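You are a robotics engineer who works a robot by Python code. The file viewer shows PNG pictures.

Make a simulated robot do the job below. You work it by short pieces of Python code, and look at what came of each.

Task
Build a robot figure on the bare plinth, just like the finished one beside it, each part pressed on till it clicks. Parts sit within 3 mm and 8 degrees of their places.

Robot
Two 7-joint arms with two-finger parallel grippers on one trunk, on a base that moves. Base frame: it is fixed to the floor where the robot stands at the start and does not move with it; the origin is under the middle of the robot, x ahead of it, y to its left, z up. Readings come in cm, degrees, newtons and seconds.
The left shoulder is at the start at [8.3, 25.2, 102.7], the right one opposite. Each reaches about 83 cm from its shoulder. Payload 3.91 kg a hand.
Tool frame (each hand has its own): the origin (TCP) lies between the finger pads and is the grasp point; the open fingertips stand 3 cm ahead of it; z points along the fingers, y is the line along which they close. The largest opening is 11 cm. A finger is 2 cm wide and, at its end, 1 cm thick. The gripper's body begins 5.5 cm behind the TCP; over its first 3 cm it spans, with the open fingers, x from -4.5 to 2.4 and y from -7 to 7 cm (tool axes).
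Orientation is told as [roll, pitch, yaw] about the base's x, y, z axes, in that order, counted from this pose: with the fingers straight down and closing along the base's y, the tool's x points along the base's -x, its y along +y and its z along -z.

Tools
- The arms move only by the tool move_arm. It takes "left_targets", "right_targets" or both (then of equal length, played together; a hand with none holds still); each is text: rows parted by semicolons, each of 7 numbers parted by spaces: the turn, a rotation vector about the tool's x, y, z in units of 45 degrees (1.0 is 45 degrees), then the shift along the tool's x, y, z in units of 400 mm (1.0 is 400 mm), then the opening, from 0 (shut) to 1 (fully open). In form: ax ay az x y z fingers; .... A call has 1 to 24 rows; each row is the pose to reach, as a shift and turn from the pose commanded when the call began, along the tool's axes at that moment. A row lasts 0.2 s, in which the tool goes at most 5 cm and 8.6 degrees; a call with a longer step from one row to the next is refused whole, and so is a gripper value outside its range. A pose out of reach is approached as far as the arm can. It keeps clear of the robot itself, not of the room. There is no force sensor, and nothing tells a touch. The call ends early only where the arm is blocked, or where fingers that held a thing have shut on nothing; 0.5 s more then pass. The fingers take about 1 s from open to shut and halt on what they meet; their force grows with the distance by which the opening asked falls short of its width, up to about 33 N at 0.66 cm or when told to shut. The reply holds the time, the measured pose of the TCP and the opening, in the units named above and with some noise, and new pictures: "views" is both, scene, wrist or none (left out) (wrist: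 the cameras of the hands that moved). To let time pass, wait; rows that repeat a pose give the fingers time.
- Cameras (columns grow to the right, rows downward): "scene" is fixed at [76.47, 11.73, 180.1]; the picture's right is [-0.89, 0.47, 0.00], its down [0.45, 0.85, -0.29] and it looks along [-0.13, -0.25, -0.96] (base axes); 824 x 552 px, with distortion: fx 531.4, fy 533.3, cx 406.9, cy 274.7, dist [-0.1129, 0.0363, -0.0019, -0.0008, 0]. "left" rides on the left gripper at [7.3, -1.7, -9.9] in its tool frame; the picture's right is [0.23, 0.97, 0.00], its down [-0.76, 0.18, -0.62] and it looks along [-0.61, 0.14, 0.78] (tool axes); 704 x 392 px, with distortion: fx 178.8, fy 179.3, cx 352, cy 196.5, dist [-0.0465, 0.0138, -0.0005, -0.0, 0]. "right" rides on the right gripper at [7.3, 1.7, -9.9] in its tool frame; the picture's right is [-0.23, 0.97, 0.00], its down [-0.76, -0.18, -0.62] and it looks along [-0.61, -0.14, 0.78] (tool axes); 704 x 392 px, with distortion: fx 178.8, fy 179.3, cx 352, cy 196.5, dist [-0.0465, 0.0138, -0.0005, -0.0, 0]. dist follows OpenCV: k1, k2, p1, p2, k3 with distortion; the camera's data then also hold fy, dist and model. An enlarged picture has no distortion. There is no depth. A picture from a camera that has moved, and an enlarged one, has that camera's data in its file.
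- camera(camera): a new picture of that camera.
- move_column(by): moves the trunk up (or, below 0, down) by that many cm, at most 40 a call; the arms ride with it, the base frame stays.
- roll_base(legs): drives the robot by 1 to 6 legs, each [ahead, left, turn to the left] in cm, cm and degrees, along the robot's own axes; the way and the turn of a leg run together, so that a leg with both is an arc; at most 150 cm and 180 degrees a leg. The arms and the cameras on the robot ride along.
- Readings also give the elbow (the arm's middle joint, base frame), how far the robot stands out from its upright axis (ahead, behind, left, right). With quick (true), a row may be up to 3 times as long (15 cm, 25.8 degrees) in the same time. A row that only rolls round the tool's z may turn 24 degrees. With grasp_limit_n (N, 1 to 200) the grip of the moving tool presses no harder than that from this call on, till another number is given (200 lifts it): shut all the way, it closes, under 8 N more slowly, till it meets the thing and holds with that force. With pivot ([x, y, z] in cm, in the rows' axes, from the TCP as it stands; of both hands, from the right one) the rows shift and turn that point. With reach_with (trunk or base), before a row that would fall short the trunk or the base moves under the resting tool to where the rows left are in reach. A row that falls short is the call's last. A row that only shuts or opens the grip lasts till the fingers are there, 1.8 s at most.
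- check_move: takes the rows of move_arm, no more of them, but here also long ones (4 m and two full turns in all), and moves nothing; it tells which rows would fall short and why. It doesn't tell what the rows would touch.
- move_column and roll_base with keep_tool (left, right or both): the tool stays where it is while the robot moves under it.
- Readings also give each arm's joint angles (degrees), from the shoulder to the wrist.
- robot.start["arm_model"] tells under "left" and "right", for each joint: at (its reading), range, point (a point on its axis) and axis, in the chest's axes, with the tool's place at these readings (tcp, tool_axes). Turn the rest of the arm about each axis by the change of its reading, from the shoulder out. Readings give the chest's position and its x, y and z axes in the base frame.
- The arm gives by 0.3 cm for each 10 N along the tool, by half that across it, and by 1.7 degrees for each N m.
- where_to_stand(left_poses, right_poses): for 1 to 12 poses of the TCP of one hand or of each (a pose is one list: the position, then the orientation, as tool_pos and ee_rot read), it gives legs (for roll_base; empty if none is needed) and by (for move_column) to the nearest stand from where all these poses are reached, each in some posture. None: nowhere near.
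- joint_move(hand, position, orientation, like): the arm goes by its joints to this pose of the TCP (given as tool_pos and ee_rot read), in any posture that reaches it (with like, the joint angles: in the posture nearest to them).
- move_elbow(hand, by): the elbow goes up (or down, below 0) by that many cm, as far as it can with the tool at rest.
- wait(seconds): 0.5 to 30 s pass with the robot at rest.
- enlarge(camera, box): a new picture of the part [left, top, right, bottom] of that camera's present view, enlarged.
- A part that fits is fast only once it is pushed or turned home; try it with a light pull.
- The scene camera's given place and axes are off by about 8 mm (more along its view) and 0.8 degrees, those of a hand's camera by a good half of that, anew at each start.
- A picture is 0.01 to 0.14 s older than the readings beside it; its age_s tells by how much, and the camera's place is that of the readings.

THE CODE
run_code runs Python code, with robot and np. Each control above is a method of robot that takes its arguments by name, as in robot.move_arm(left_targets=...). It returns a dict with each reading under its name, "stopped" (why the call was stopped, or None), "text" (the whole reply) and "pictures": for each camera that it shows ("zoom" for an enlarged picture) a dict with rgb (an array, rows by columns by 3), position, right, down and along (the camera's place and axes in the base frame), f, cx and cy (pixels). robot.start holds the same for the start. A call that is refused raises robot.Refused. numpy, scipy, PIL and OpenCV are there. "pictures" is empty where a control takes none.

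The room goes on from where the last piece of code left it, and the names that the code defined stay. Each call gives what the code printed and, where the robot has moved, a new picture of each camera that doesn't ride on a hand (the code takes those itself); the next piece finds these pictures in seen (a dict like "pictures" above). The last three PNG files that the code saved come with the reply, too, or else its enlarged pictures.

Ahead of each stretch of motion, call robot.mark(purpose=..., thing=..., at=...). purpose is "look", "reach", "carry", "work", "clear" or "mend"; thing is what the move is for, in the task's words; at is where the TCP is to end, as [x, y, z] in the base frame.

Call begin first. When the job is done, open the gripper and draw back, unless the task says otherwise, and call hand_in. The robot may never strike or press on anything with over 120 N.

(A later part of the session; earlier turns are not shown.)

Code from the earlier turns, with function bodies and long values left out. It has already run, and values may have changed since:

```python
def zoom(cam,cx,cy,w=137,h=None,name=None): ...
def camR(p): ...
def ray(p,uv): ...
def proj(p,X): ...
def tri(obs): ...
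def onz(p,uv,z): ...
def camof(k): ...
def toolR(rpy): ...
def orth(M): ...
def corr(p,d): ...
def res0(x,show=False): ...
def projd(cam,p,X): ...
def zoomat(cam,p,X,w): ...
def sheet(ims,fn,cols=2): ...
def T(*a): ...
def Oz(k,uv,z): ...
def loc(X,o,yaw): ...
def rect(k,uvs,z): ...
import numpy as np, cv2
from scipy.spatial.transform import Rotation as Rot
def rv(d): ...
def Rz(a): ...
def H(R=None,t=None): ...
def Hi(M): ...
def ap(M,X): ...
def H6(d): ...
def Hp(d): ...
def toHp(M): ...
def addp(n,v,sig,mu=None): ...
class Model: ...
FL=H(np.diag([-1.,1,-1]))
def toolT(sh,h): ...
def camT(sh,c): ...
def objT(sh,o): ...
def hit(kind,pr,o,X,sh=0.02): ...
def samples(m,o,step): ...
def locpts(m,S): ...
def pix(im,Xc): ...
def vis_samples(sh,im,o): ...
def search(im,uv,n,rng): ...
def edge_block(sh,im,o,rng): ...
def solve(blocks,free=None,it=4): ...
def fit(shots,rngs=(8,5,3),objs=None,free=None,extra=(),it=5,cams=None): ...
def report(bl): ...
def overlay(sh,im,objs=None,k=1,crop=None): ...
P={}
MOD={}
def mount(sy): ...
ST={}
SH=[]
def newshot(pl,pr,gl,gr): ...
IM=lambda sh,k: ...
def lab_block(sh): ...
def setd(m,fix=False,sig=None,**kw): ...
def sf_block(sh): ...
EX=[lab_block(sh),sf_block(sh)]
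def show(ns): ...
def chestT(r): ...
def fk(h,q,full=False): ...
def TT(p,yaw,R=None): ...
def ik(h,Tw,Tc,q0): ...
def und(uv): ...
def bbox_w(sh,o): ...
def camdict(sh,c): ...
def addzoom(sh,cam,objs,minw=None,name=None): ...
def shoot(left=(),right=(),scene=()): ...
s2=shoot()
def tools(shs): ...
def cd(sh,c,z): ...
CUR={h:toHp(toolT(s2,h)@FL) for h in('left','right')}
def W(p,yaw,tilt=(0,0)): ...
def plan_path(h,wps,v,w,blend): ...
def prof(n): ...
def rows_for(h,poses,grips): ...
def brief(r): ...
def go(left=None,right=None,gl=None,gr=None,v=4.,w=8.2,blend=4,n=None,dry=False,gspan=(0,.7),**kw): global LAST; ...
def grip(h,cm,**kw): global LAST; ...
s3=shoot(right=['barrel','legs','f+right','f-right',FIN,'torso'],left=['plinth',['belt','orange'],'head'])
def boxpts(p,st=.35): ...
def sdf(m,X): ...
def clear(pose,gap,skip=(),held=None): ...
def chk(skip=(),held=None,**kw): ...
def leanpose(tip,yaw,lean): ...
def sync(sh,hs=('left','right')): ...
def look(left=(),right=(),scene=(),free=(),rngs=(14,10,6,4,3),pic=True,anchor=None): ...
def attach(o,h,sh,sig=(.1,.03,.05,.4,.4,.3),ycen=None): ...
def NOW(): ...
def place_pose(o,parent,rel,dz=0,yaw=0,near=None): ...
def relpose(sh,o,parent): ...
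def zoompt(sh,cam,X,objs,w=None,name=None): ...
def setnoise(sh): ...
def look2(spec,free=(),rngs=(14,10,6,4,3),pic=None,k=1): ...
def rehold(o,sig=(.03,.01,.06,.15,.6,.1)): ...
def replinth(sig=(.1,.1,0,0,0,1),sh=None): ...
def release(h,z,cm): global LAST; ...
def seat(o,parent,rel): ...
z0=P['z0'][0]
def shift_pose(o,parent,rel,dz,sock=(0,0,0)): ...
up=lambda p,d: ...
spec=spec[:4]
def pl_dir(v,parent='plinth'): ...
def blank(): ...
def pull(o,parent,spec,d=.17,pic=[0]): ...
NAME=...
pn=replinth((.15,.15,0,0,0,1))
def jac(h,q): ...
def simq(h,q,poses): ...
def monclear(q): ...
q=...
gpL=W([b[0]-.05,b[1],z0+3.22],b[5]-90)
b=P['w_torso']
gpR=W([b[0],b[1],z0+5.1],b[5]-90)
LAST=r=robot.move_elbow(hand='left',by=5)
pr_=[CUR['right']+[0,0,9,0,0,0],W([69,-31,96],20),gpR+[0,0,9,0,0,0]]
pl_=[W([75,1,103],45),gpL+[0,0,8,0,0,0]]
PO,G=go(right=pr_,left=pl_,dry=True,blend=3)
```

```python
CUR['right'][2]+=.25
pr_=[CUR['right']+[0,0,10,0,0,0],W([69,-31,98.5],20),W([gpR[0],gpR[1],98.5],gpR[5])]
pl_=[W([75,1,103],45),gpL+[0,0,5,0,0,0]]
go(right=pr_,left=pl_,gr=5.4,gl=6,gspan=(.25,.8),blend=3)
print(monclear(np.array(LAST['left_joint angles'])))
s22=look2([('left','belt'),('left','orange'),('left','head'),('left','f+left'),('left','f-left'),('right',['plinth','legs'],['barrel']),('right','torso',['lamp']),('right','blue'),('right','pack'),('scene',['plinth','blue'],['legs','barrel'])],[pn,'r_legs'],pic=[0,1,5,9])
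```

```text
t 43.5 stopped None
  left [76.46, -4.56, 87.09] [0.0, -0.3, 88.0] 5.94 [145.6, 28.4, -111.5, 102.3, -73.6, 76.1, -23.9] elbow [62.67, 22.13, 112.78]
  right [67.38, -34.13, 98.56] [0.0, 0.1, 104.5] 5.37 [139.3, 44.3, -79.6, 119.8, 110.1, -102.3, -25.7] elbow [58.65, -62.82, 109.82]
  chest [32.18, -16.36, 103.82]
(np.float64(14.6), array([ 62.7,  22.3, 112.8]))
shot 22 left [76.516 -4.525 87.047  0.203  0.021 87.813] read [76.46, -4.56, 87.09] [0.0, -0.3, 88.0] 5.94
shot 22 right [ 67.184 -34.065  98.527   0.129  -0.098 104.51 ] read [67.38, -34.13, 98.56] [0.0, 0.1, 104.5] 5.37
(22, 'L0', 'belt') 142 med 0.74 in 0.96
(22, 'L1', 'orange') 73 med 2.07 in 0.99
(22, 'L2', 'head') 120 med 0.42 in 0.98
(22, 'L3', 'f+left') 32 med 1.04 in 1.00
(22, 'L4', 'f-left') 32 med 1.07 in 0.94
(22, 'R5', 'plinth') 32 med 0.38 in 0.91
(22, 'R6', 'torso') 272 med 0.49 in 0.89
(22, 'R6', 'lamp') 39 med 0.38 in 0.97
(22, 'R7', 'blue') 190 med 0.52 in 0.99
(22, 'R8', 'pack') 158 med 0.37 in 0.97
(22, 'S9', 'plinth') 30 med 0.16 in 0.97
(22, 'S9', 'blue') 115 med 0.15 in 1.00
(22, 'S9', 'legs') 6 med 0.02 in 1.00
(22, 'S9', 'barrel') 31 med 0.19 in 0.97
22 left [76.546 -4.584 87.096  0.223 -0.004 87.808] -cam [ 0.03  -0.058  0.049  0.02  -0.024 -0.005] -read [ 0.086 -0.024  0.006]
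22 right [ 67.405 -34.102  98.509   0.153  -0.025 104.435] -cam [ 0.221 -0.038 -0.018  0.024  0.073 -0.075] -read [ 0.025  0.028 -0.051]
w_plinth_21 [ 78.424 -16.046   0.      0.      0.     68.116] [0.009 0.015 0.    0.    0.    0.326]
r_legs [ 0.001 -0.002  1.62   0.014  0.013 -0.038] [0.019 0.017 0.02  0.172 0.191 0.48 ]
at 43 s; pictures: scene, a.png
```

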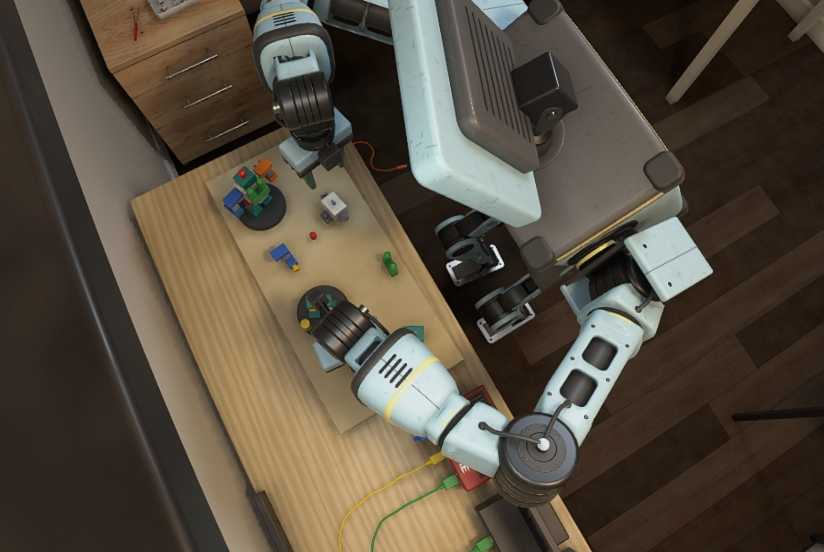

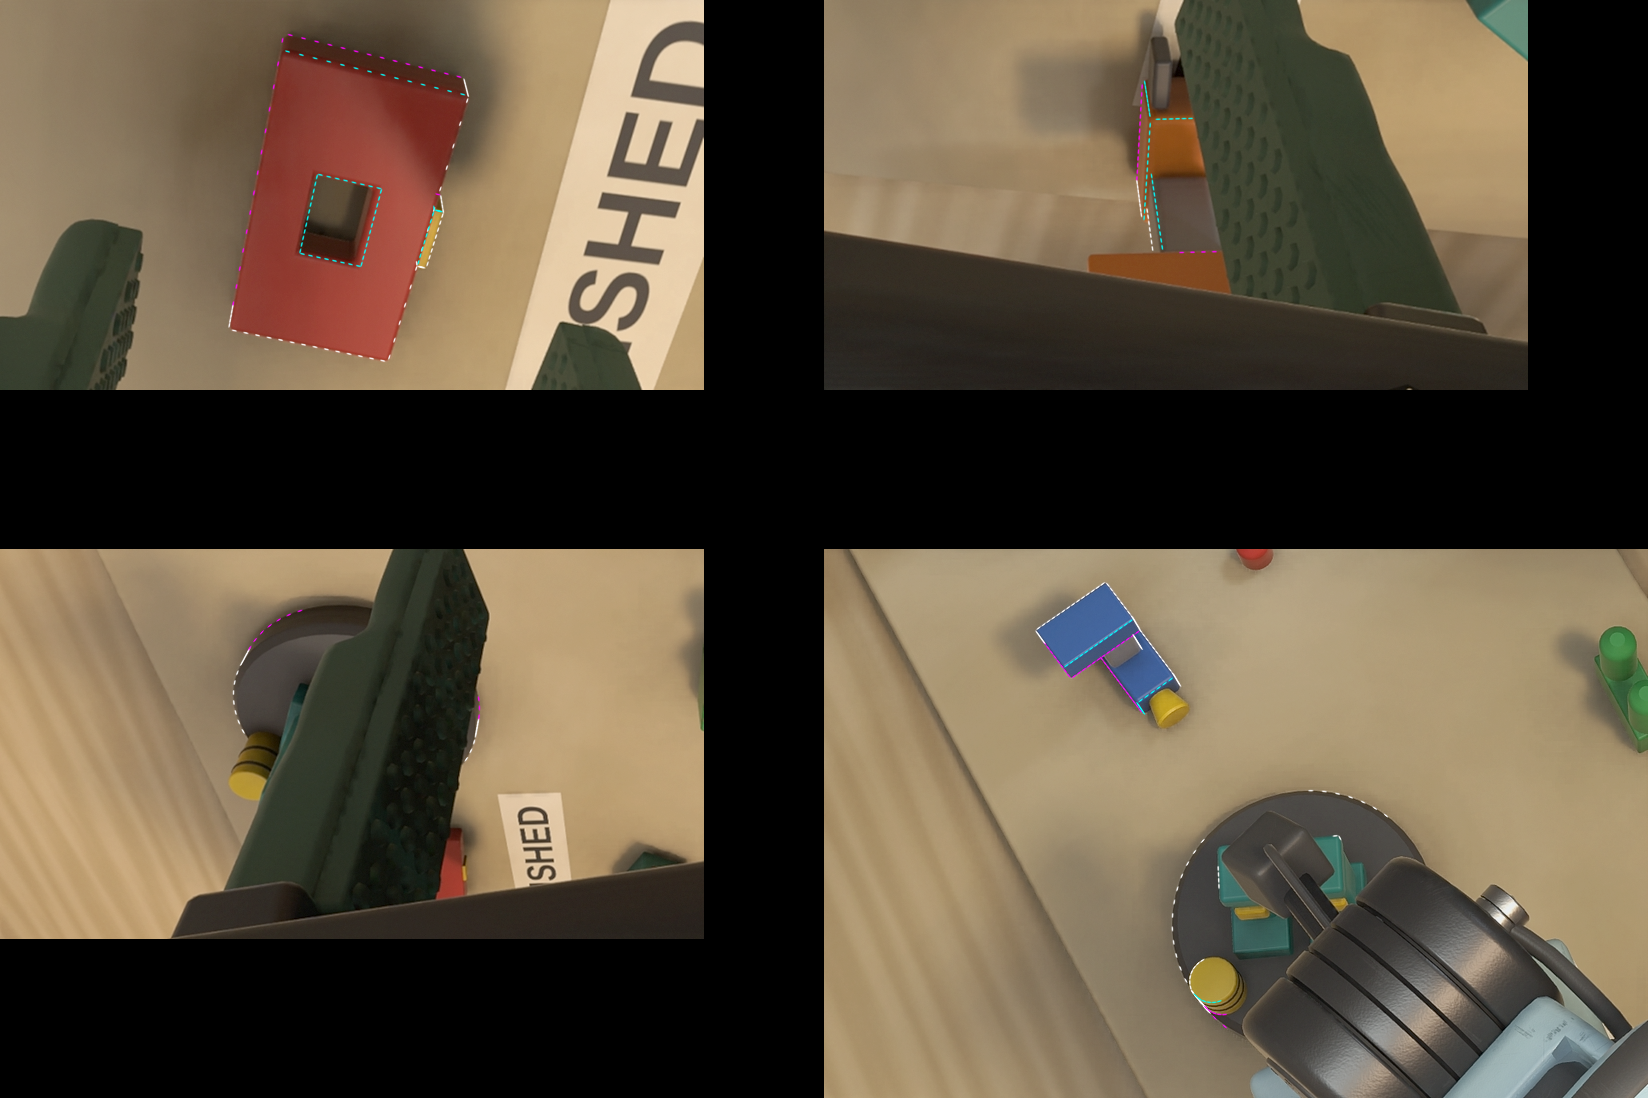

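```python
setd('belt',sig=.03,hx=.6,hy=.8)
def gfit(rngs=(4,3)):
    return fit([s_ for s_ in SH if s_['id'] in KEY],rngs,extra=EX)
KEY=[0,1,2,3,4,6,11,12,14,22]
bl=gfit((5,3));show(['z0','m_right','m_left','w_belt']);print(MOD['belt'].d(),MOD['finger'].d());report([b for b in bl if b['tag'][0]==22 and b['tag'][1][0]=='L'])
z0=P['z0'][0];b=P['w_belt'];gpL=W([b[0]-.05,b[1],z0+3.2],b[5]-90)
old=CUR['left'].copy();sync(s22,['left']);print(old,CUR['left']);CUR['left']=(CUR['left']+old)/2
chk(left=[gpL],v=2)
go(left=[gpL],v=2)
s23=look2([('left','belt'),('left','head'),('left','plinth',['barrel','legs'])],pic=[0,2])
print(toHp(Hi(toolT(s23,'left')@FL)@objT(s23,'belt')[0]),monclear(np.array(LAST['left_joint angles'])))
```

```text
z0 [79.109] [0.035]
m_right [-0.229 -0.228  0.342 -0.045 -0.325  0.1  ] [0.01  0.015 0.027 0.031 0.035 0.037]
m_left [ 0.1   -0.017 -0.745 -0.13   0.329 -0.161] [0.013 0.021 0.035 0.039 0.044 0.04 ]
w_belt [ 76.56   -4.444   0.      0.      0.    177.93 ] [0.028 0.025 0.    0.    0.    0.094]
{'x': 1.589, 'y': 2.687, 'h': 0.912, 'hx': 0.621, 'hy': 0.78, 'b1': 1.78, 'by': 0.582, 'r': 0.06} {'w': 0.998, 'tip': 3.001, 'r': 0.114, 't': 0.4, 'o': 0.044}
(22, 'L0', 'belt') 138 med 0.60 in 0.97
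(22, 'L1', 'orange') 73 med 2.00 in 0.97
(22, 'L2', 'head') 121 med 0.39 in 0.98
(22, 'L3', 'f+left') 31 med 0.70 in 1.00
(22, 'L4', 'f-left') 32 med 0.87 in 0.97
[76.545 -4.452 87.339  0.     0.    87.881] [76.51  -4.576 87.092  0.222  0.005 87.813]
left 5 rows [('belt', (1.32, 3)), ('legs', (2.46, 4)), ('orange', (2.96, 4)), ('plinth', (5.21, 1))]
hands apart 31.0
t 45.0 stopped None
  left [76.58, -4.48, 82.41] [-0.1, -0.2, 87.7] 5.94 [141.7, 27.9, -114.6, 102.6, -77.9, 71.4, -22.8] elbow [63.51, 22.02, 110.57]
  right [67.4, -34.14, 98.59] [0.0, 0.1, 104.4] 5.37 [139.4, 44.3, -79.5, 119.7, 110.1, -102.4, -25.7] elbow [58.65, -62.82, 109.82]
  chest [32.18, -16.35, 103.78]
shot 23 left [76.527 -4.427 82.209  0.069 -0.003 87.759] read [76.58, -4.48, 82.41] [-0.1, -0.2, 87.7] 5.94
shot 23 right [ 67.2   -34.076  98.555   0.119  -0.103 104.394] read [67.4, -34.14, 98.59] [0.0, 0.1, 104.4] 5.37
(23, 'L0', 'belt') 142 med 0.52 in 0.94
(23, 'L1', 'head') 108 med 0.36 in 1.00
(23, 'L2', 'plinth') 22 med 0.15 in 1.00
(23, 'L2', 'legs') 11 med 0.55 in 1.00
23 left [76.599 -4.414 82.346  0.089 -0.018 87.76 ] -cam [ 0.072  0.013  0.137  0.021 -0.015  0.001] -read [ 0.019  0.066 -0.064]
23 right [ 67.31  -34.111  98.574   0.119  -0.103 104.394] -cam [ 0.11  -0.035  0.019  0.     0.     0.   ] -read [-0.09   0.029 -0.016]
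[-0.037  0.039 -3.237  0.014  0.09  90.17 ] (np.float64(12.7), array([ 63.4,  22.1, 110.6]))
at 45 s; pictures: scene, a.png
```

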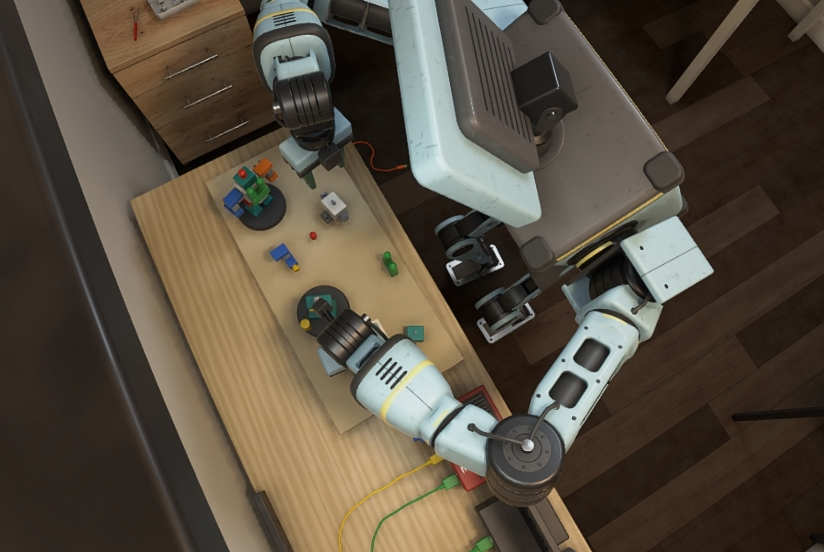

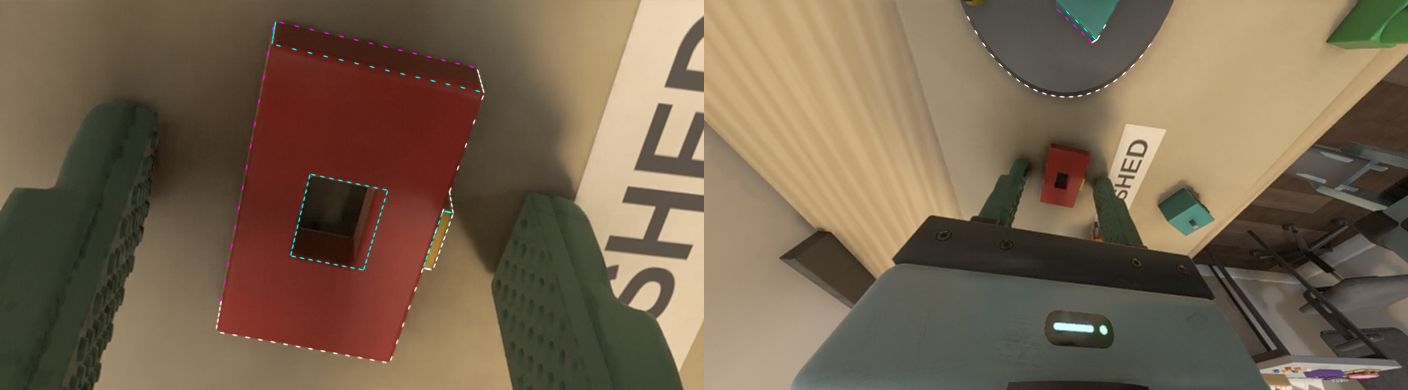

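```python
grip('left',0)
hn=attach('belt','left',s23,sig=(.04,.1,.03,.7,.3,.4),ycen=0)
s24=look2([('left','belt'),('left','head'),('left','plinth',['barrel','legs'])],[hn],pic=[0])
CUR['left']=(CUR['left']+toHp(toolT(s24,'left')@FL))/2
tp=place_pose('belt','legs',(0,0,6.0),2.3,near=-20);print(tp)
c=CUR['left'];path=[c+[0,0,13,0,0,-15],W([77.5,-11,95.8],25),tp+[0,0,3.6,0,0,8],tp]
chk(left=path,held='belt',blend=3)
PO,G=go(left=path,dry=True,blend=3);print([monclear(q)[0] for q in simq('left',LAST['left_joint angles'],PO['left'])], simq('left',LAST['left_joint angles'],PO['left'])[-1])
```

```text
t 45.7 stopped None
  left [76.58, -4.48, 82.39] [0.1, -0.2, 87.8] 3.08 [141.7, 27.9, -114.6, 102.6, -77.9, 71.4, -22.8] elbow [63.51, 22.02, 110.57]
  right [67.4, -34.14, 98.58] [0.0, 0.1, 104.4] 5.37 [139.4, 44.3, -79.5, 119.7, 110.1, -102.3, -25.7] elbow [58.65, -62.82, 109.82]
  chest [32.18, -16.35, 103.78]
before closing [-0.037  0.039 -3.237  0.014  0.09  90.17 ]
shot 24 left [76.526 -4.418 82.188  0.066 -0.003 87.769] read [76.58, -4.48, 82.39] [0.1, -0.2, 87.8] 3.08
shot 24 right [ 67.209 -34.076  98.545   0.119  -0.101 104.399] read [67.4, -34.14, 98.58] [0.0, 0.1, 104.4] 5.37
(24, 'L0', 'belt') 105 med 0.61 in 0.96
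(24, 'L1', 'head') 108 med 0.39 in 1.00
(24, 'L2', 'plinth') 22 med 0.09 in 1.00
(24, 'L2', 'legs') 12 med 0.56 in 1.00
24 left [76.573 -4.387 82.272  0.083  0.009 87.76 ] -cam [ 0.047  0.031  0.083  0.017  0.012 -0.009] -read [-0.007  0.093 -0.118]
24 right [ 67.314 -34.111  98.564   0.119  -0.101 104.399] -cam [ 0.105 -0.035  0.019  0.     0.     0.   ] -read [-0.086  0.029 -0.016]
h_belt_23 [-0.039  0.011 -3.207 -0.124 -0.046 90.202] [0.013 0.008 0.02  0.453 0.219 0.18 ]
[ 78.436 -16.066  92.236   0.129   0.02  -22.163]
left 17 rows [('legs', (0.41, 16)), ('orange', (3.24, 0)), ('plinth', (3.27, 0)), ('barrel', (5.96, 16))]
hands apart 21.1
[np.float64(13.3), np.float64(14.4), np.float64(15.7), np.float64(16.9), np.float64(17.2), np.float64(17.3), np.float64(17.4), np.float64(17.6), np.float64(17.7), np.float64(17.9), np.float64(18.2), np.float64(18.5), np.float64(18.8), np.float64(19.1), np.float64(19.3), np.float64(18.9), np.float64(18.4)] [ 139.902   10.607  -96.449   83.19   -74.394   88.564 -130.739]
at 46 s; pictures: scene, a.png
```

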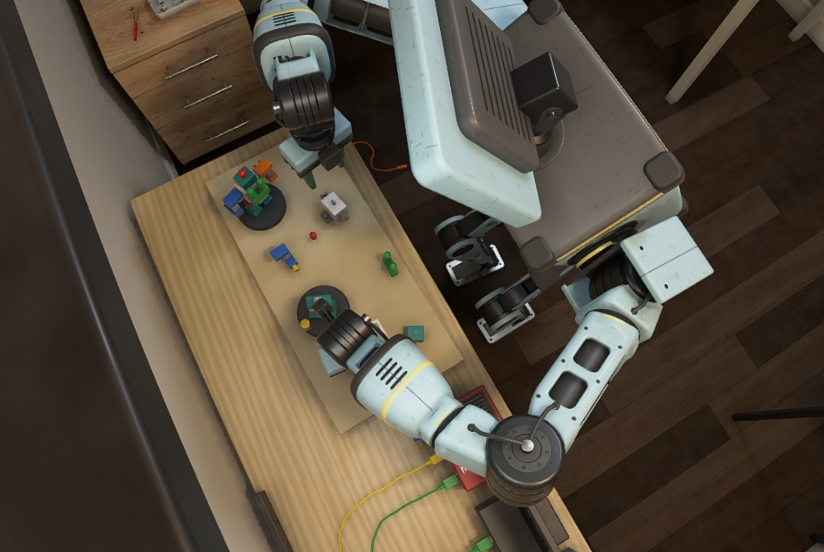

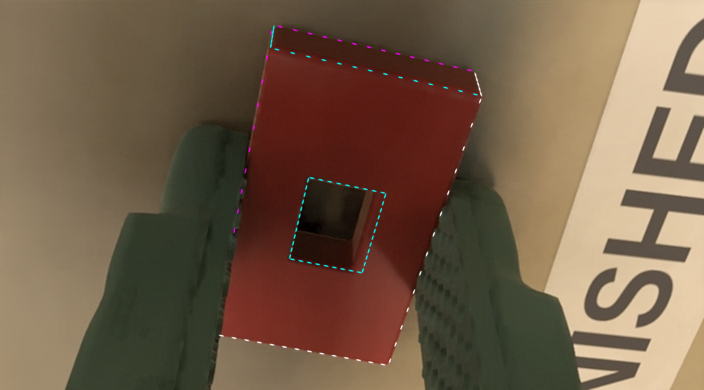

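```python
robot.mark(purpose='carry',thing='red belt',at=(tp[:3]-[0,0,2.3]).round(1).tolist())
go(left=path,blend=3)
hn=rehold('belt',(.03,.02,.03,.3,.3,.2))
spec=[('left','belt',['legs']),('left','plinth',['barrel','legs']),('left','blue',['lamp']),('right',['legs','belt'],['plinth']),('right','blue')]
s25=look2(spec,[hn],pic=[0,1,3]);print(relpose(s25,'belt','legs'),CUR['left'])
```

```text
t 49.6 stopped None
  left [78.43, -15.99, 92.21] [-0.2, 0.1, -22.1] 3.08 [139.6, 11.0, -95.9, 83.6, -74.7, 88.8, -130.6] elbow [66.14, 12.19, 111.05]
  right [67.4, -34.13, 98.58] [0.0, 0.1, 104.4] 5.37 [139.3, 44.3, -79.5, 119.8, 110.0, -102.3, -25.7] elbow [58.65, -62.82, 109.82]
  chest [32.18, -16.35, 103.83]
shot 25 left [ 78.397 -15.979  92.27   -0.16    0.029 -22.177] read [78.43, -15.99, 92.21] [-0.2, 0.1, -22.1] 3.08
shot 25 right [ 67.209 -34.076  98.545   0.119  -0.101 104.399] read [67.4, -34.13, 98.58] [0.0, 0.1, 104.4] 5.37
(25, 'L0', 'belt') 104 med 0.93 in 0.92
(25, 'L0', 'legs') 47 med 1.40 in 0.85
(25, 'L1', 'plinth') 58 med 0.36 in 1.00
(25, 'L1', 'barrel') 6 med 0.92 in 0.67
(25, 'L1', 'legs') 130 med 0.60 in 0.88
(25, 'L2', 'blue') 182 med 0.47 in 0.98
(25, 'R3', 'plinth') 24 med 0.39 in 1.00
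(25, 'R4', 'blue') 189 med 0.29 in 0.99
25 left [ 78.43  -16.045  92.176  -0.147   0.055 -22.234] -cam [ 0.033 -0.066 -0.094  0.012  0.026 -0.057] -read [ 0.    -0.055 -0.034]
25 right [ 67.316 -34.122  98.546   0.114  -0.108 104.409] -cam [ 0.108 -0.047  0.001 -0.006 -0.007  0.01 ] -read [-0.084  0.008 -0.034]
h_belt_25 [-0.046  0.015 -3.179 -0.12   0.241 90.141] [0.012 0.007 0.019 0.264 0.209 0.134]
[ 0.007  0.017  8.268  0.216  0.264 -0.133] [ 78.436 -16.066  92.236   0.129   0.02  -22.163]
at 50 s; pictures: scene, a.png
```

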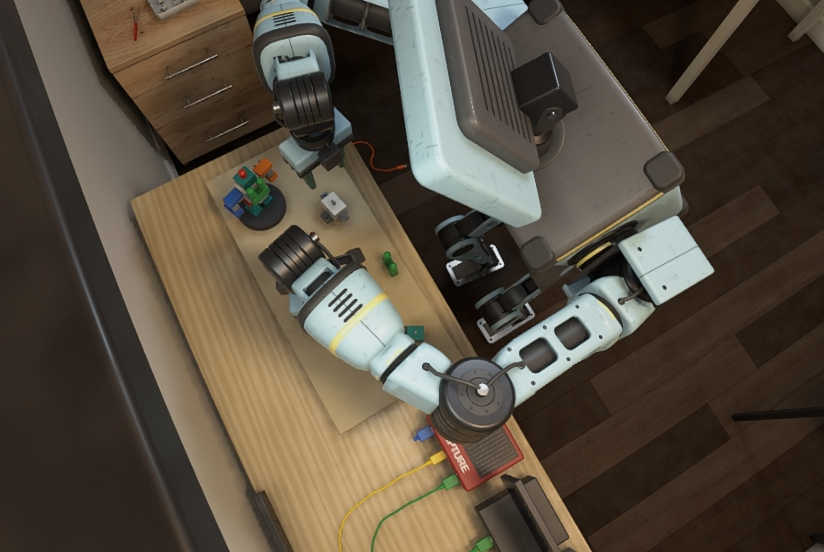

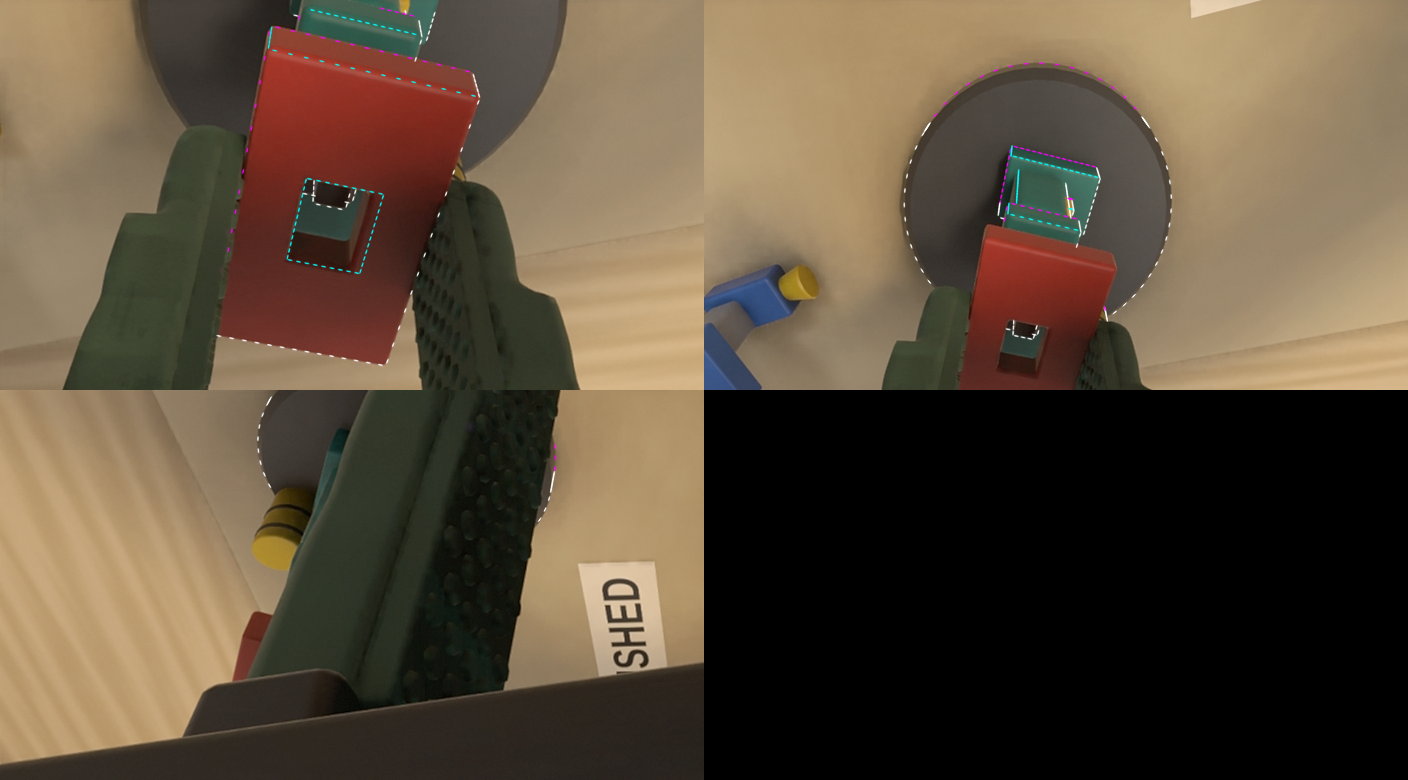

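```python
robot.mark(purpose='work',thing='press the red belt onto the legs',at=(tp[:3]-[0,0,2.3]).round(1).tolist())
go(left=[up(CUR['left'],-1.03)],n=4)
s26=look2(spec[:3],[],pic=[0])
fit([s25,s26],(4,3),free=lambda n:n[0] in 'ng' or n in(hn,'r_legs'));show([hn,'r_legs'])
print(relpose(s26,'belt','legs'),CUR['left']);sheet([overlay(s26,s26['ims'][0],k=2)],'a.png')
```

```text
t 50.7 stopped None
  left [78.57, -16.17, 91.46] [-0.2, 0.0, -22.0] 3.08 [138.7, 10.9, -96.4, 83.5, -75.4, 88.1, -130.5] elbow [65.83, 12.16, 110.71]
  right [67.4, -34.14, 98.58] [0.0, 0.1, 104.4] 5.37 [139.3, 44.3, -79.5, 119.8, 110.0, -102.3, -25.7] elbow [58.65, -62.82, 109.82]
  chest [32.17, -16.36, 103.83]
shot 26 left [ 78.552 -16.025  91.349  -0.037   0.012 -22.079] read [78.57, -16.17, 91.46] [-0.2, 0.0, -22.0] 3.08
shot 26 right [ 67.2   -34.086  98.546   0.122  -0.101 104.389] read [67.4, -34.14, 98.58] [0.0, 0.1, 104.4] 5.37
(26, 'L0', 'belt') 104 med 0.91 in 0.92
(26, 'L0', 'legs') 82 med 0.67 in 0.91
(26, 'L1', 'plinth') 58 med 0.33 in 1.00
(26, 'L1', 'barrel') 5 med 0.75 in 0.80
(26, 'L1', 'legs') 138 med 0.61 in 0.90
(26, 'L2', 'blue') 181 med 0.31 in 0.98
26 left [ 78.534 -16.15   91.332  -0.063   0.025 -22.145] -cam [-0.017 -0.125 -0.018 -0.026  0.013 -0.066] -read [-0.036  0.02  -0.128]
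26 right [ 67.31  -34.115  98.565   0.122  -0.101 104.389] -cam [ 0.11  -0.03   0.019  0.     0.     0.   ] -read [-0.09   0.025 -0.015]
h_belt_25 [-0.058  0.011 -3.162 -0.131  0.446 90.145] [0.011 0.006 0.017 0.241 0.178 0.109]
r_legs [-0.003  0.002  1.617  0.054 -0.058  0.215] [0.009 0.011 0.018 0.11  0.077 0.198]
[-0.045 -0.106  7.441  0.39   0.236 -0.263] [ 78.436 -16.066  91.206   0.129   0.02  -22.163]
at 51 s; pictures: scene, a.png
```

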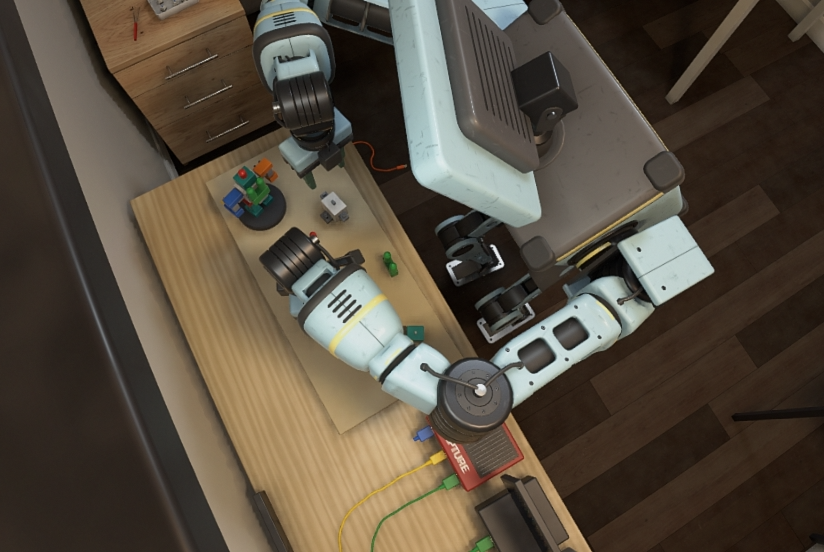

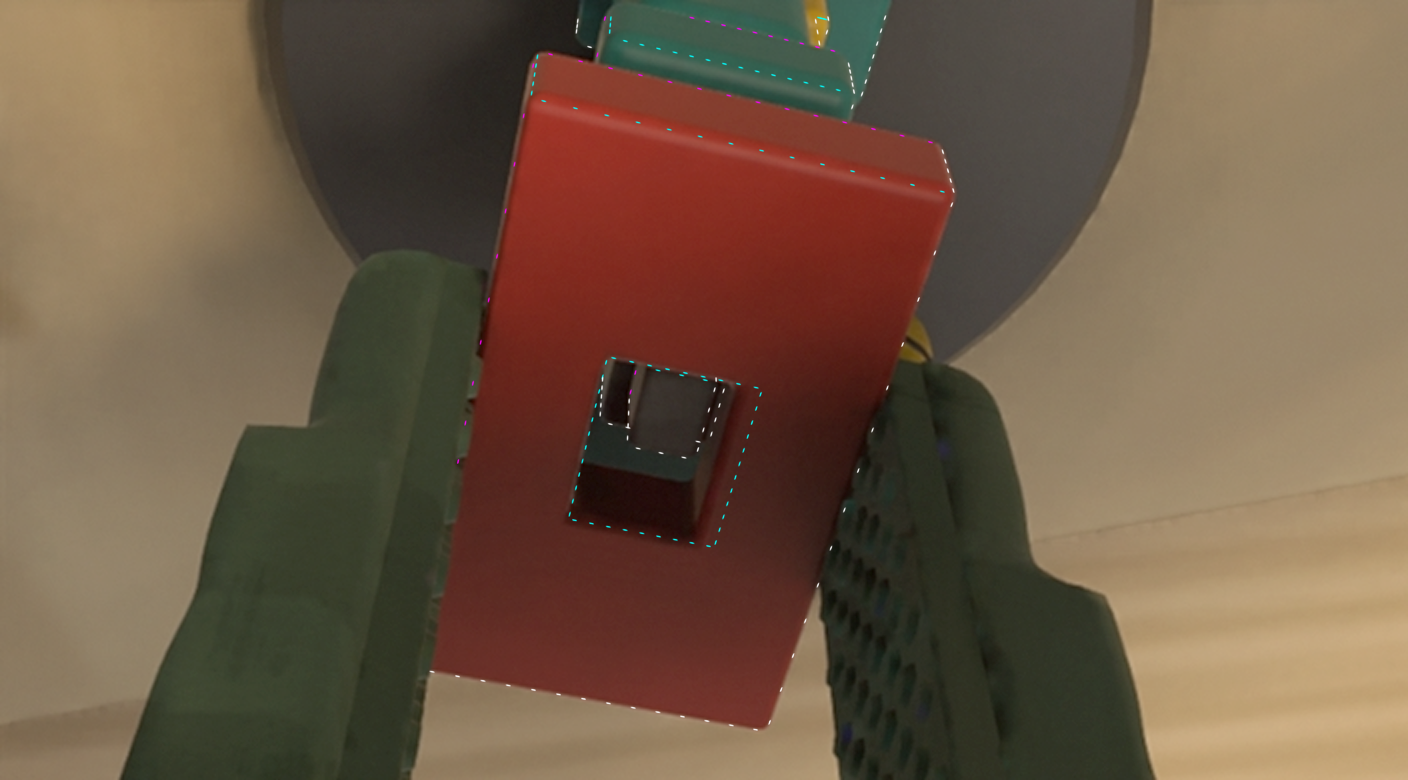

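```python
def step(h,dx,dy,dz,n=2):
    c=CUR[h].copy();c[:3]+=pl_dir([dx,dy,dz]);go(**{h:[c]},n=n)
step('left',.035,.085,-.27)
s27=look2(spec[:3],[],pic=[0]);print(relpose(s27,'belt','legs'),CUR['left'])
```

```text
t 51.3 stopped None
  left [78.63, -16.0, 91.13] [-0.2, 0.0, -22.0] 3.08 [138.5, 11.1, -96.5, 83.9, -75.6, 87.9, -130.5] elbow [66.26, 12.43, 110.45]
  right [67.4, -34.13, 98.58] [0.0, 0.1, 104.4] 5.37 [139.3, 44.3, -79.5, 119.8, 110.0, -102.3, -25.7] elbow [58.65, -62.82, 109.82]
  chest [32.18, -16.35, 103.83]
shot 27 left [ 78.547 -15.942  91.006  -0.068   0.038 -22.094] read [78.63, -16.0, 91.13] [-0.2, 0.0, -22.0] 3.08
shot 27 right [ 67.209 -34.076  98.545   0.119  -0.099 104.394] read [67.4, -34.13, 98.58] [0.0, 0.1, 104.4] 5.37
(27, 'L0', 'belt') 104 med 0.72 in 0.94
(27, 'L0', 'legs') 84 med 0.71 in 0.98
(27, 'L1', 'plinth') 57 med 0.18 in 1.00
(27, 'L1', 'legs') 140 med 0.44 in 0.92
(27, 'L2', 'blue') 183 med 0.47 in 0.99
27 left [ 78.519 -16.013  91.068  -0.072   0.055 -22.101] -cam [-0.028 -0.071  0.062 -0.004  0.017 -0.007] -read [-0.111 -0.013 -0.062]
27 right [ 67.314 -34.106  98.564   0.119  -0.099 104.394] -cam [ 0.105 -0.03   0.019  0.     0.     0.   ] -read [-0.086  0.024 -0.016]
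[ 0.083 -0.042  7.18   0.418  0.273 -0.248] [ 78.371 -16.002  90.936   0.129   0.02  -22.163]
at 51 s; pictures: scene, a.png
```

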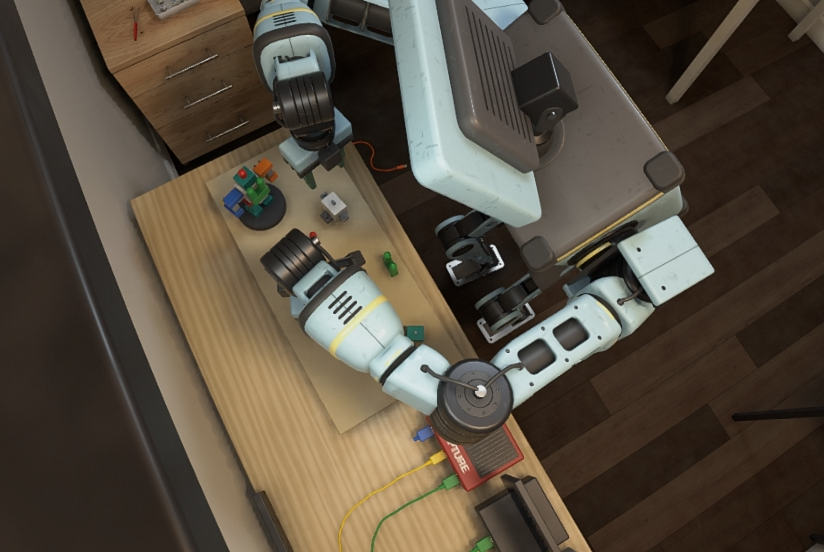

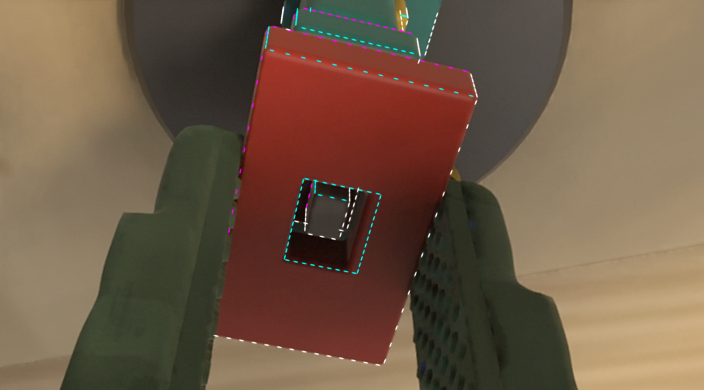

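```python
step('left',-.05,.02,-.3)
s28=look2(spec[:3],[],pic=[0]);print(relpose(s28,'belt','legs'),CUR['left'])
```

```text
t 51.9 stopped None
  left [78.39, -15.97, 90.87] [0.0, -0.1, -22.0] 3.08 [138.4, 11.2, -96.6, 84.4, -75.9, 87.6, -130.0] elbow [66.27, 12.4, 110.23]
  right [67.4, -34.12, 98.59] [0.0, 0.1, 104.4] 5.37 [139.3, 44.3, -79.5, 119.8, 110.0, -102.3, -25.7] elbow [58.65, -62.82, 109.82]
  chest [32.17, -16.34, 103.83]
shot 28 left [ 78.427 -16.03   90.86   -0.158  -0.13  -22.033] read [78.39, -15.97, 90.87] [0.0, -0.1, -22.0] 3.08
shot 28 right [ 67.21  -34.057  98.555   0.115  -0.108 104.4  ] read [67.4, -34.12, 98.59] [0.0, 0.1, 104.4] 5.37
(28, 'L0', 'belt') 104 med 0.81 in 0.96
(28, 'L0', 'legs') 94 med 0.58 in 0.97
(28, 'L1', 'plinth') 57 med 0.16 in 1.00
(28, 'L1', 'legs') 135 med 0.34 in 0.93
(28, 'L2', 'blue') 182 med 0.47 in 0.98
28 left [ 78.402 -16.015  90.869  -0.094  -0.089 -22.085] -cam [-0.025  0.015  0.009  0.064  0.04  -0.053] -read [ 0.012 -0.045 -0.001]
28 right [ 67.314 -34.091  98.574   0.115  -0.108 104.4  ] -cam [ 0.105 -0.035  0.019  0.     0.     0.   ] -read [-0.086  0.029 -0.016]
[ 0.039  0.058  6.981  0.275  0.241 -0.232] [ 78.333 -16.041  90.636   0.129   0.02  -22.163]
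at 52 s; pictures: scene, a.png
```

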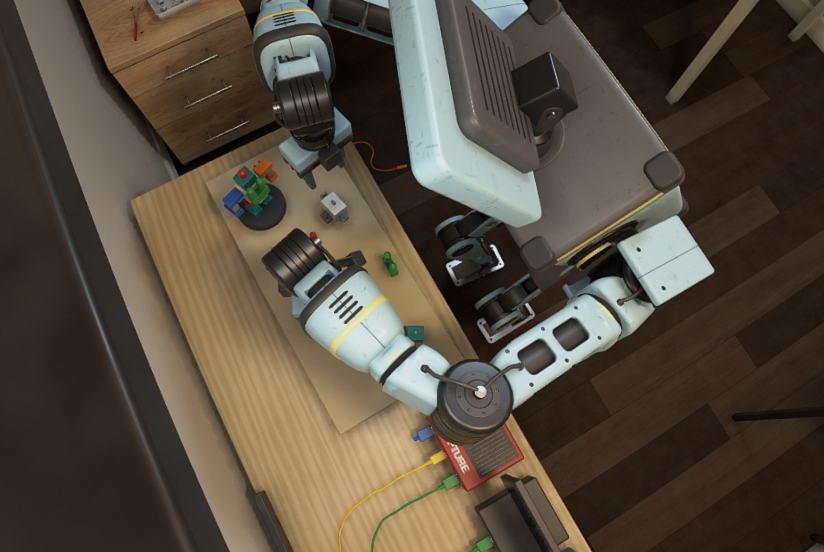

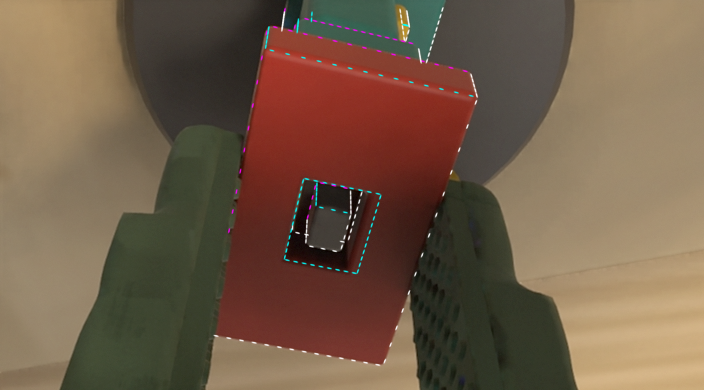

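```python
step('left',-.02,-.03,-1.55,n=6)
hn=rehold('belt',(.02,.02,.05,.2,.3,.2));pn=replinth()
s29=look2(spec[:3],[hn,pn],pic=[0,1]);print(relpose(s29,'belt','legs'),CUR['left'])
```

```text
t 53.3 stopped None
  left [78.53, -15.95, 89.98] [0.1, -0.2, -22.0] 3.08 [137.4, 11.1, -97.0, 84.4, -76.9, 86.9, -129.9] elbow [66.16, 12.21, 110.04]
  right [67.32, -34.01, 98.61] [-0.1, 0.1, 104.4] 5.37 [139.3, 44.3, -79.6, 119.8, 110.0, -102.3, -25.7] elbow [58.65, -62.82, 109.82]
  chest [32.22, -16.49, 103.83]
shot 29 left [ 78.431 -15.97   89.845   0.001  -0.273 -22.089] read [78.53, -15.95, 89.98] [0.1, -0.2, -22.0] 3.08
shot 29 right [ 67.22  -34.088  98.656   0.05   -0.091 104.454] read [67.32, -34.01, 98.61] [-0.1, 0.1, 104.4] 5.37
(29, 'L0', 'belt') 96 med 0.56 in 0.96
(29, 'L0', 'legs') 94 med 0.58 in 0.98
(29, 'L1', 'plinth') 56 med 0.19 in 1.00
(29, 'L1', 'legs') 124 med 0.35 in 0.91
(29, 'L2', 'blue') 171 med 0.31 in 0.99
29 left [ 78.432 -16.002  89.888  -0.005  -0.273 -22.108] -cam [ 0.002 -0.032  0.043 -0.006  0.    -0.018] -read [-0.098 -0.052 -0.092]
29 right [ 67.275 -34.045  98.631   0.05   -0.091 104.454] -cam [ 0.055  0.043 -0.025  0.     0.     0.   ] -read [-0.045 -0.035  0.021]
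h_belt_29 [-0.072  0.006 -3.144 -0.148  0.644 90.149] [0.012 0.007 0.021 0.188 0.208 0.134]
w_plinth_29 [ 78.396 -16.028   0.      0.      0.     67.952] [0.017 0.019 0.    0.    0.    0.227]
[ 0.058  0.037  6.018  0.336  0.106 -0.126] [ 78.354 -16.071  89.086   0.129   0.02  -22.163]
at 53 s; pictures: scene, a.png
```

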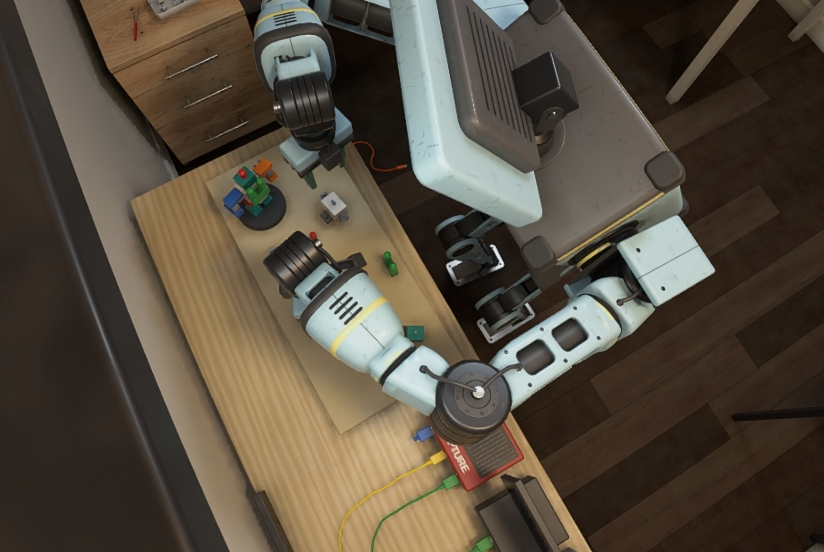

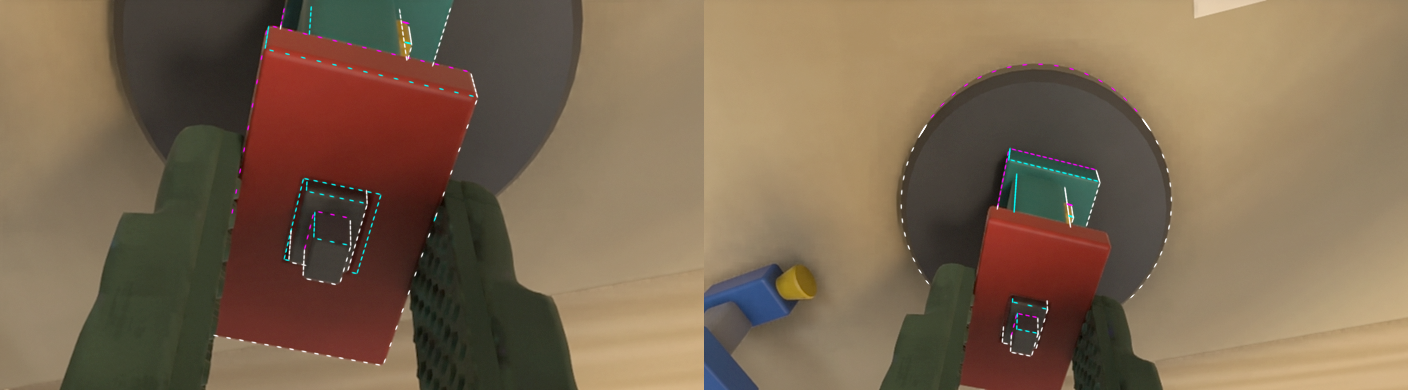

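```python
zs=pull('belt','legs',spec[:3]+[('right','plinth',['barrel']),('right','blue')],d=.15,pic=[0,1])
```

```text
t 54.4 stopped None
  left [78.63, -16.09, 90.03] [-0.1, 0.0, -22.1] 3.08 [137.5, 11.2, -96.8, 84.4, -76.6, 87.2, -130.1] elbow [66.16, 12.21, 110.04]
  right [67.44, -34.07, 98.52] [0.0, 0.1, 104.4] 5.37 [139.3, 44.3, -79.5, 119.8, 110.1, -102.3, -25.7] elbow [58.65, -62.82, 109.82]
  chest [32.21, -16.54, 103.79]
shot 30 left [ 78.388 -16.001  90.001  -0.043   0.076 -22.193] read [78.63, -16.09, 90.03] [-0.1, 0.0, -22.1] 3.08
shot 30 right [ 67.404 -34.102  98.471   0.087  -0.088 104.417] read [67.44, -34.07, 98.52] [0.0, 0.1, 104.4] 5.37
(30, 'L0', 'belt') 106 med 0.57 in 0.96
(30, 'L0', 'legs') 104 med 0.58 in 0.96
(30, 'L1', 'plinth') 56 med 0.22 in 1.00
(30, 'L1', 'legs') 132 med 0.42 in 0.95
(30, 'L2', 'blue') 174 med 0.33 in 0.98
(30, 'R3', 'plinth') 36 med 0.50 in 0.86
(30, 'R4', 'blue') 189 med 0.31 in 1.00
30 left [ 78.474 -16.     90.056  -0.05    0.087 -22.205] -cam [ 0.085  0.001  0.055 -0.006  0.011 -0.012] -read [-0.156  0.09   0.026]
30 right [ 67.334 -34.123  98.543   0.094  -0.095 104.42 ] -cam [-0.07  -0.022  0.072  0.007 -0.007  0.002] -read [-0.106 -0.053  0.023]
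h_belt_30 [-0.082  0.001 -3.128 -0.164  0.813 90.153] [0.012 0.007 0.019 0.188 0.203 0.133]
w_plinth_30 [ 78.396 -16.042   0.035  -0.106  -0.065  67.869] [0.015 0.018 0.031 0.088 0.138 0.246]
rel [ 0.064  0.019  6.167  0.921  0.223 -0.137]
at 54 s; pictures: scene, a.png
```

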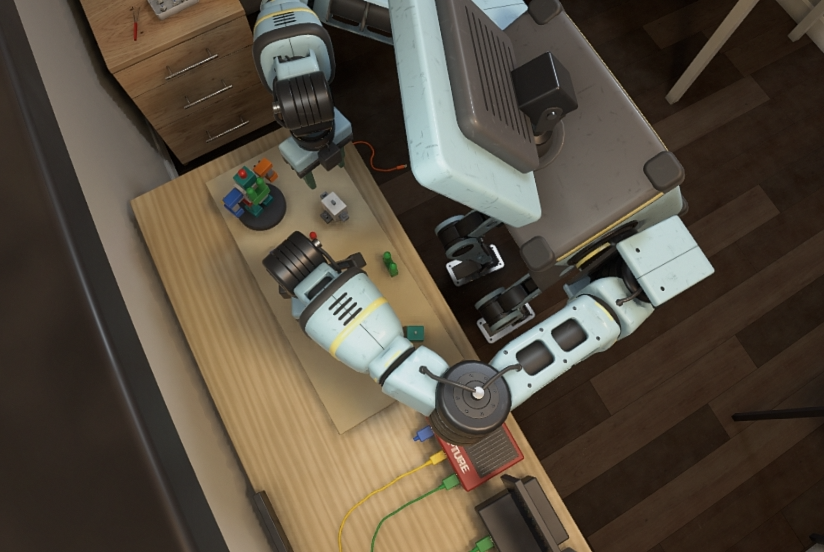

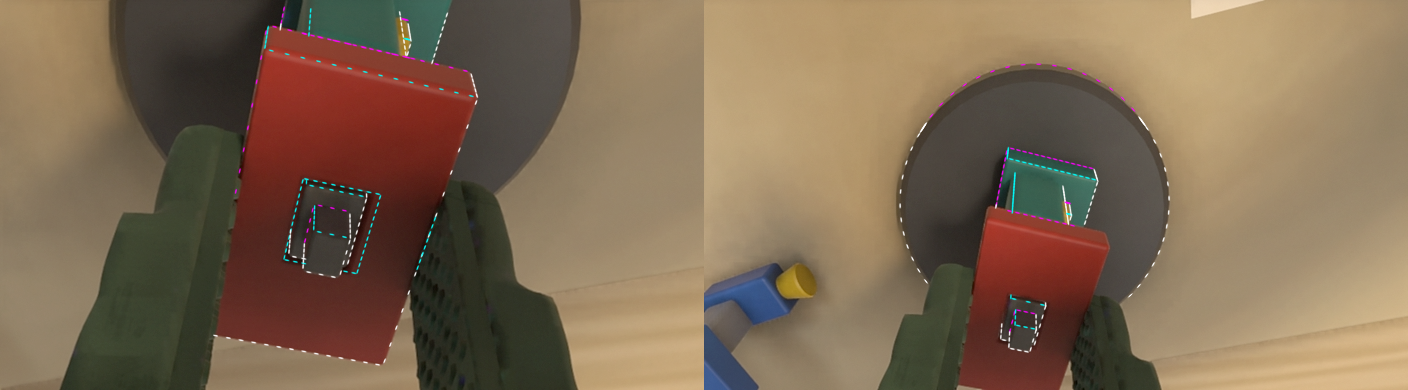

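```python
robot.mark(purpose='work',thing='lift the red belt clear and press it on again',at=[78.4,-16.0,89.9])
step('left',-.03,0,1.25,n=4)
pn=replinth()
s31=look2(spec[:3],[pn],pic=[0]);print(relpose(s31,'belt','legs'),CUR['left'])
```

```text
t 55.4 stopped None
  left [78.41, -16.13, 91.23] [-0.1, 0.0, -22.1] 3.08 [138.4, 11.0, -95.9, 83.9, -75.8, 88.3, -130.2] elbow [66.14, 12.35, 110.66]
  right [67.43, -34.08, 98.51] [-0.1, 0.1, 104.4] 5.37 [139.3, 44.3, -79.5, 119.8, 110.0, -102.3, -25.7] elbow [58.65, -62.82, 109.82]
  chest [32.19, -16.54, 103.8]
shot 31 left [ 78.374 -16.159  91.264  -0.072  -0.016 -22.216] read [78.41, -16.13, 91.23] [-0.1, 0.0, -22.1] 3.08
shot 31 right [ 67.393 -34.101  98.471   0.088  -0.088 104.427] read [67.43, -34.08, 98.51] [-0.1, 0.1, 104.4] 5.37
(31, 'L0', 'belt') 110 med 0.54 in 0.97
(31, 'L0', 'legs') 94 med 0.68 in 0.79
(31, 'L1', 'plinth') 57 med 0.12 in 1.00
(31, 'L1', 'barrel') 4 med 0.28 in 1.00
(31, 'L1', 'legs') 143 med 0.50 in 0.90
(31, 'L2', 'blue') 185 med 0.37 in 0.97
31 left [ 78.399 -16.148  91.227  -0.11   -0.035 -22.225] -cam [ 0.026  0.011 -0.037 -0.037 -0.019 -0.009] -read [-0.011 -0.018 -0.003]
31 right [ 67.413 -34.09   98.493   0.088  -0.088 104.427] -cam [0.02  0.012 0.021 0.    0.    0.   ] -read [-0.017 -0.01  -0.017]
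w_plinth_31 [ 78.42  -16.048   0.      0.      0.     68.198] [0.017 0.019 0.    0.    0.    0.21 ]
[-0.093  0.065  7.373  0.688  0.302 -0.487] [ 78.38  -16.062  91.288   0.129   0.02  -22.163]
at 55 s; pictures: scene, a.png
```

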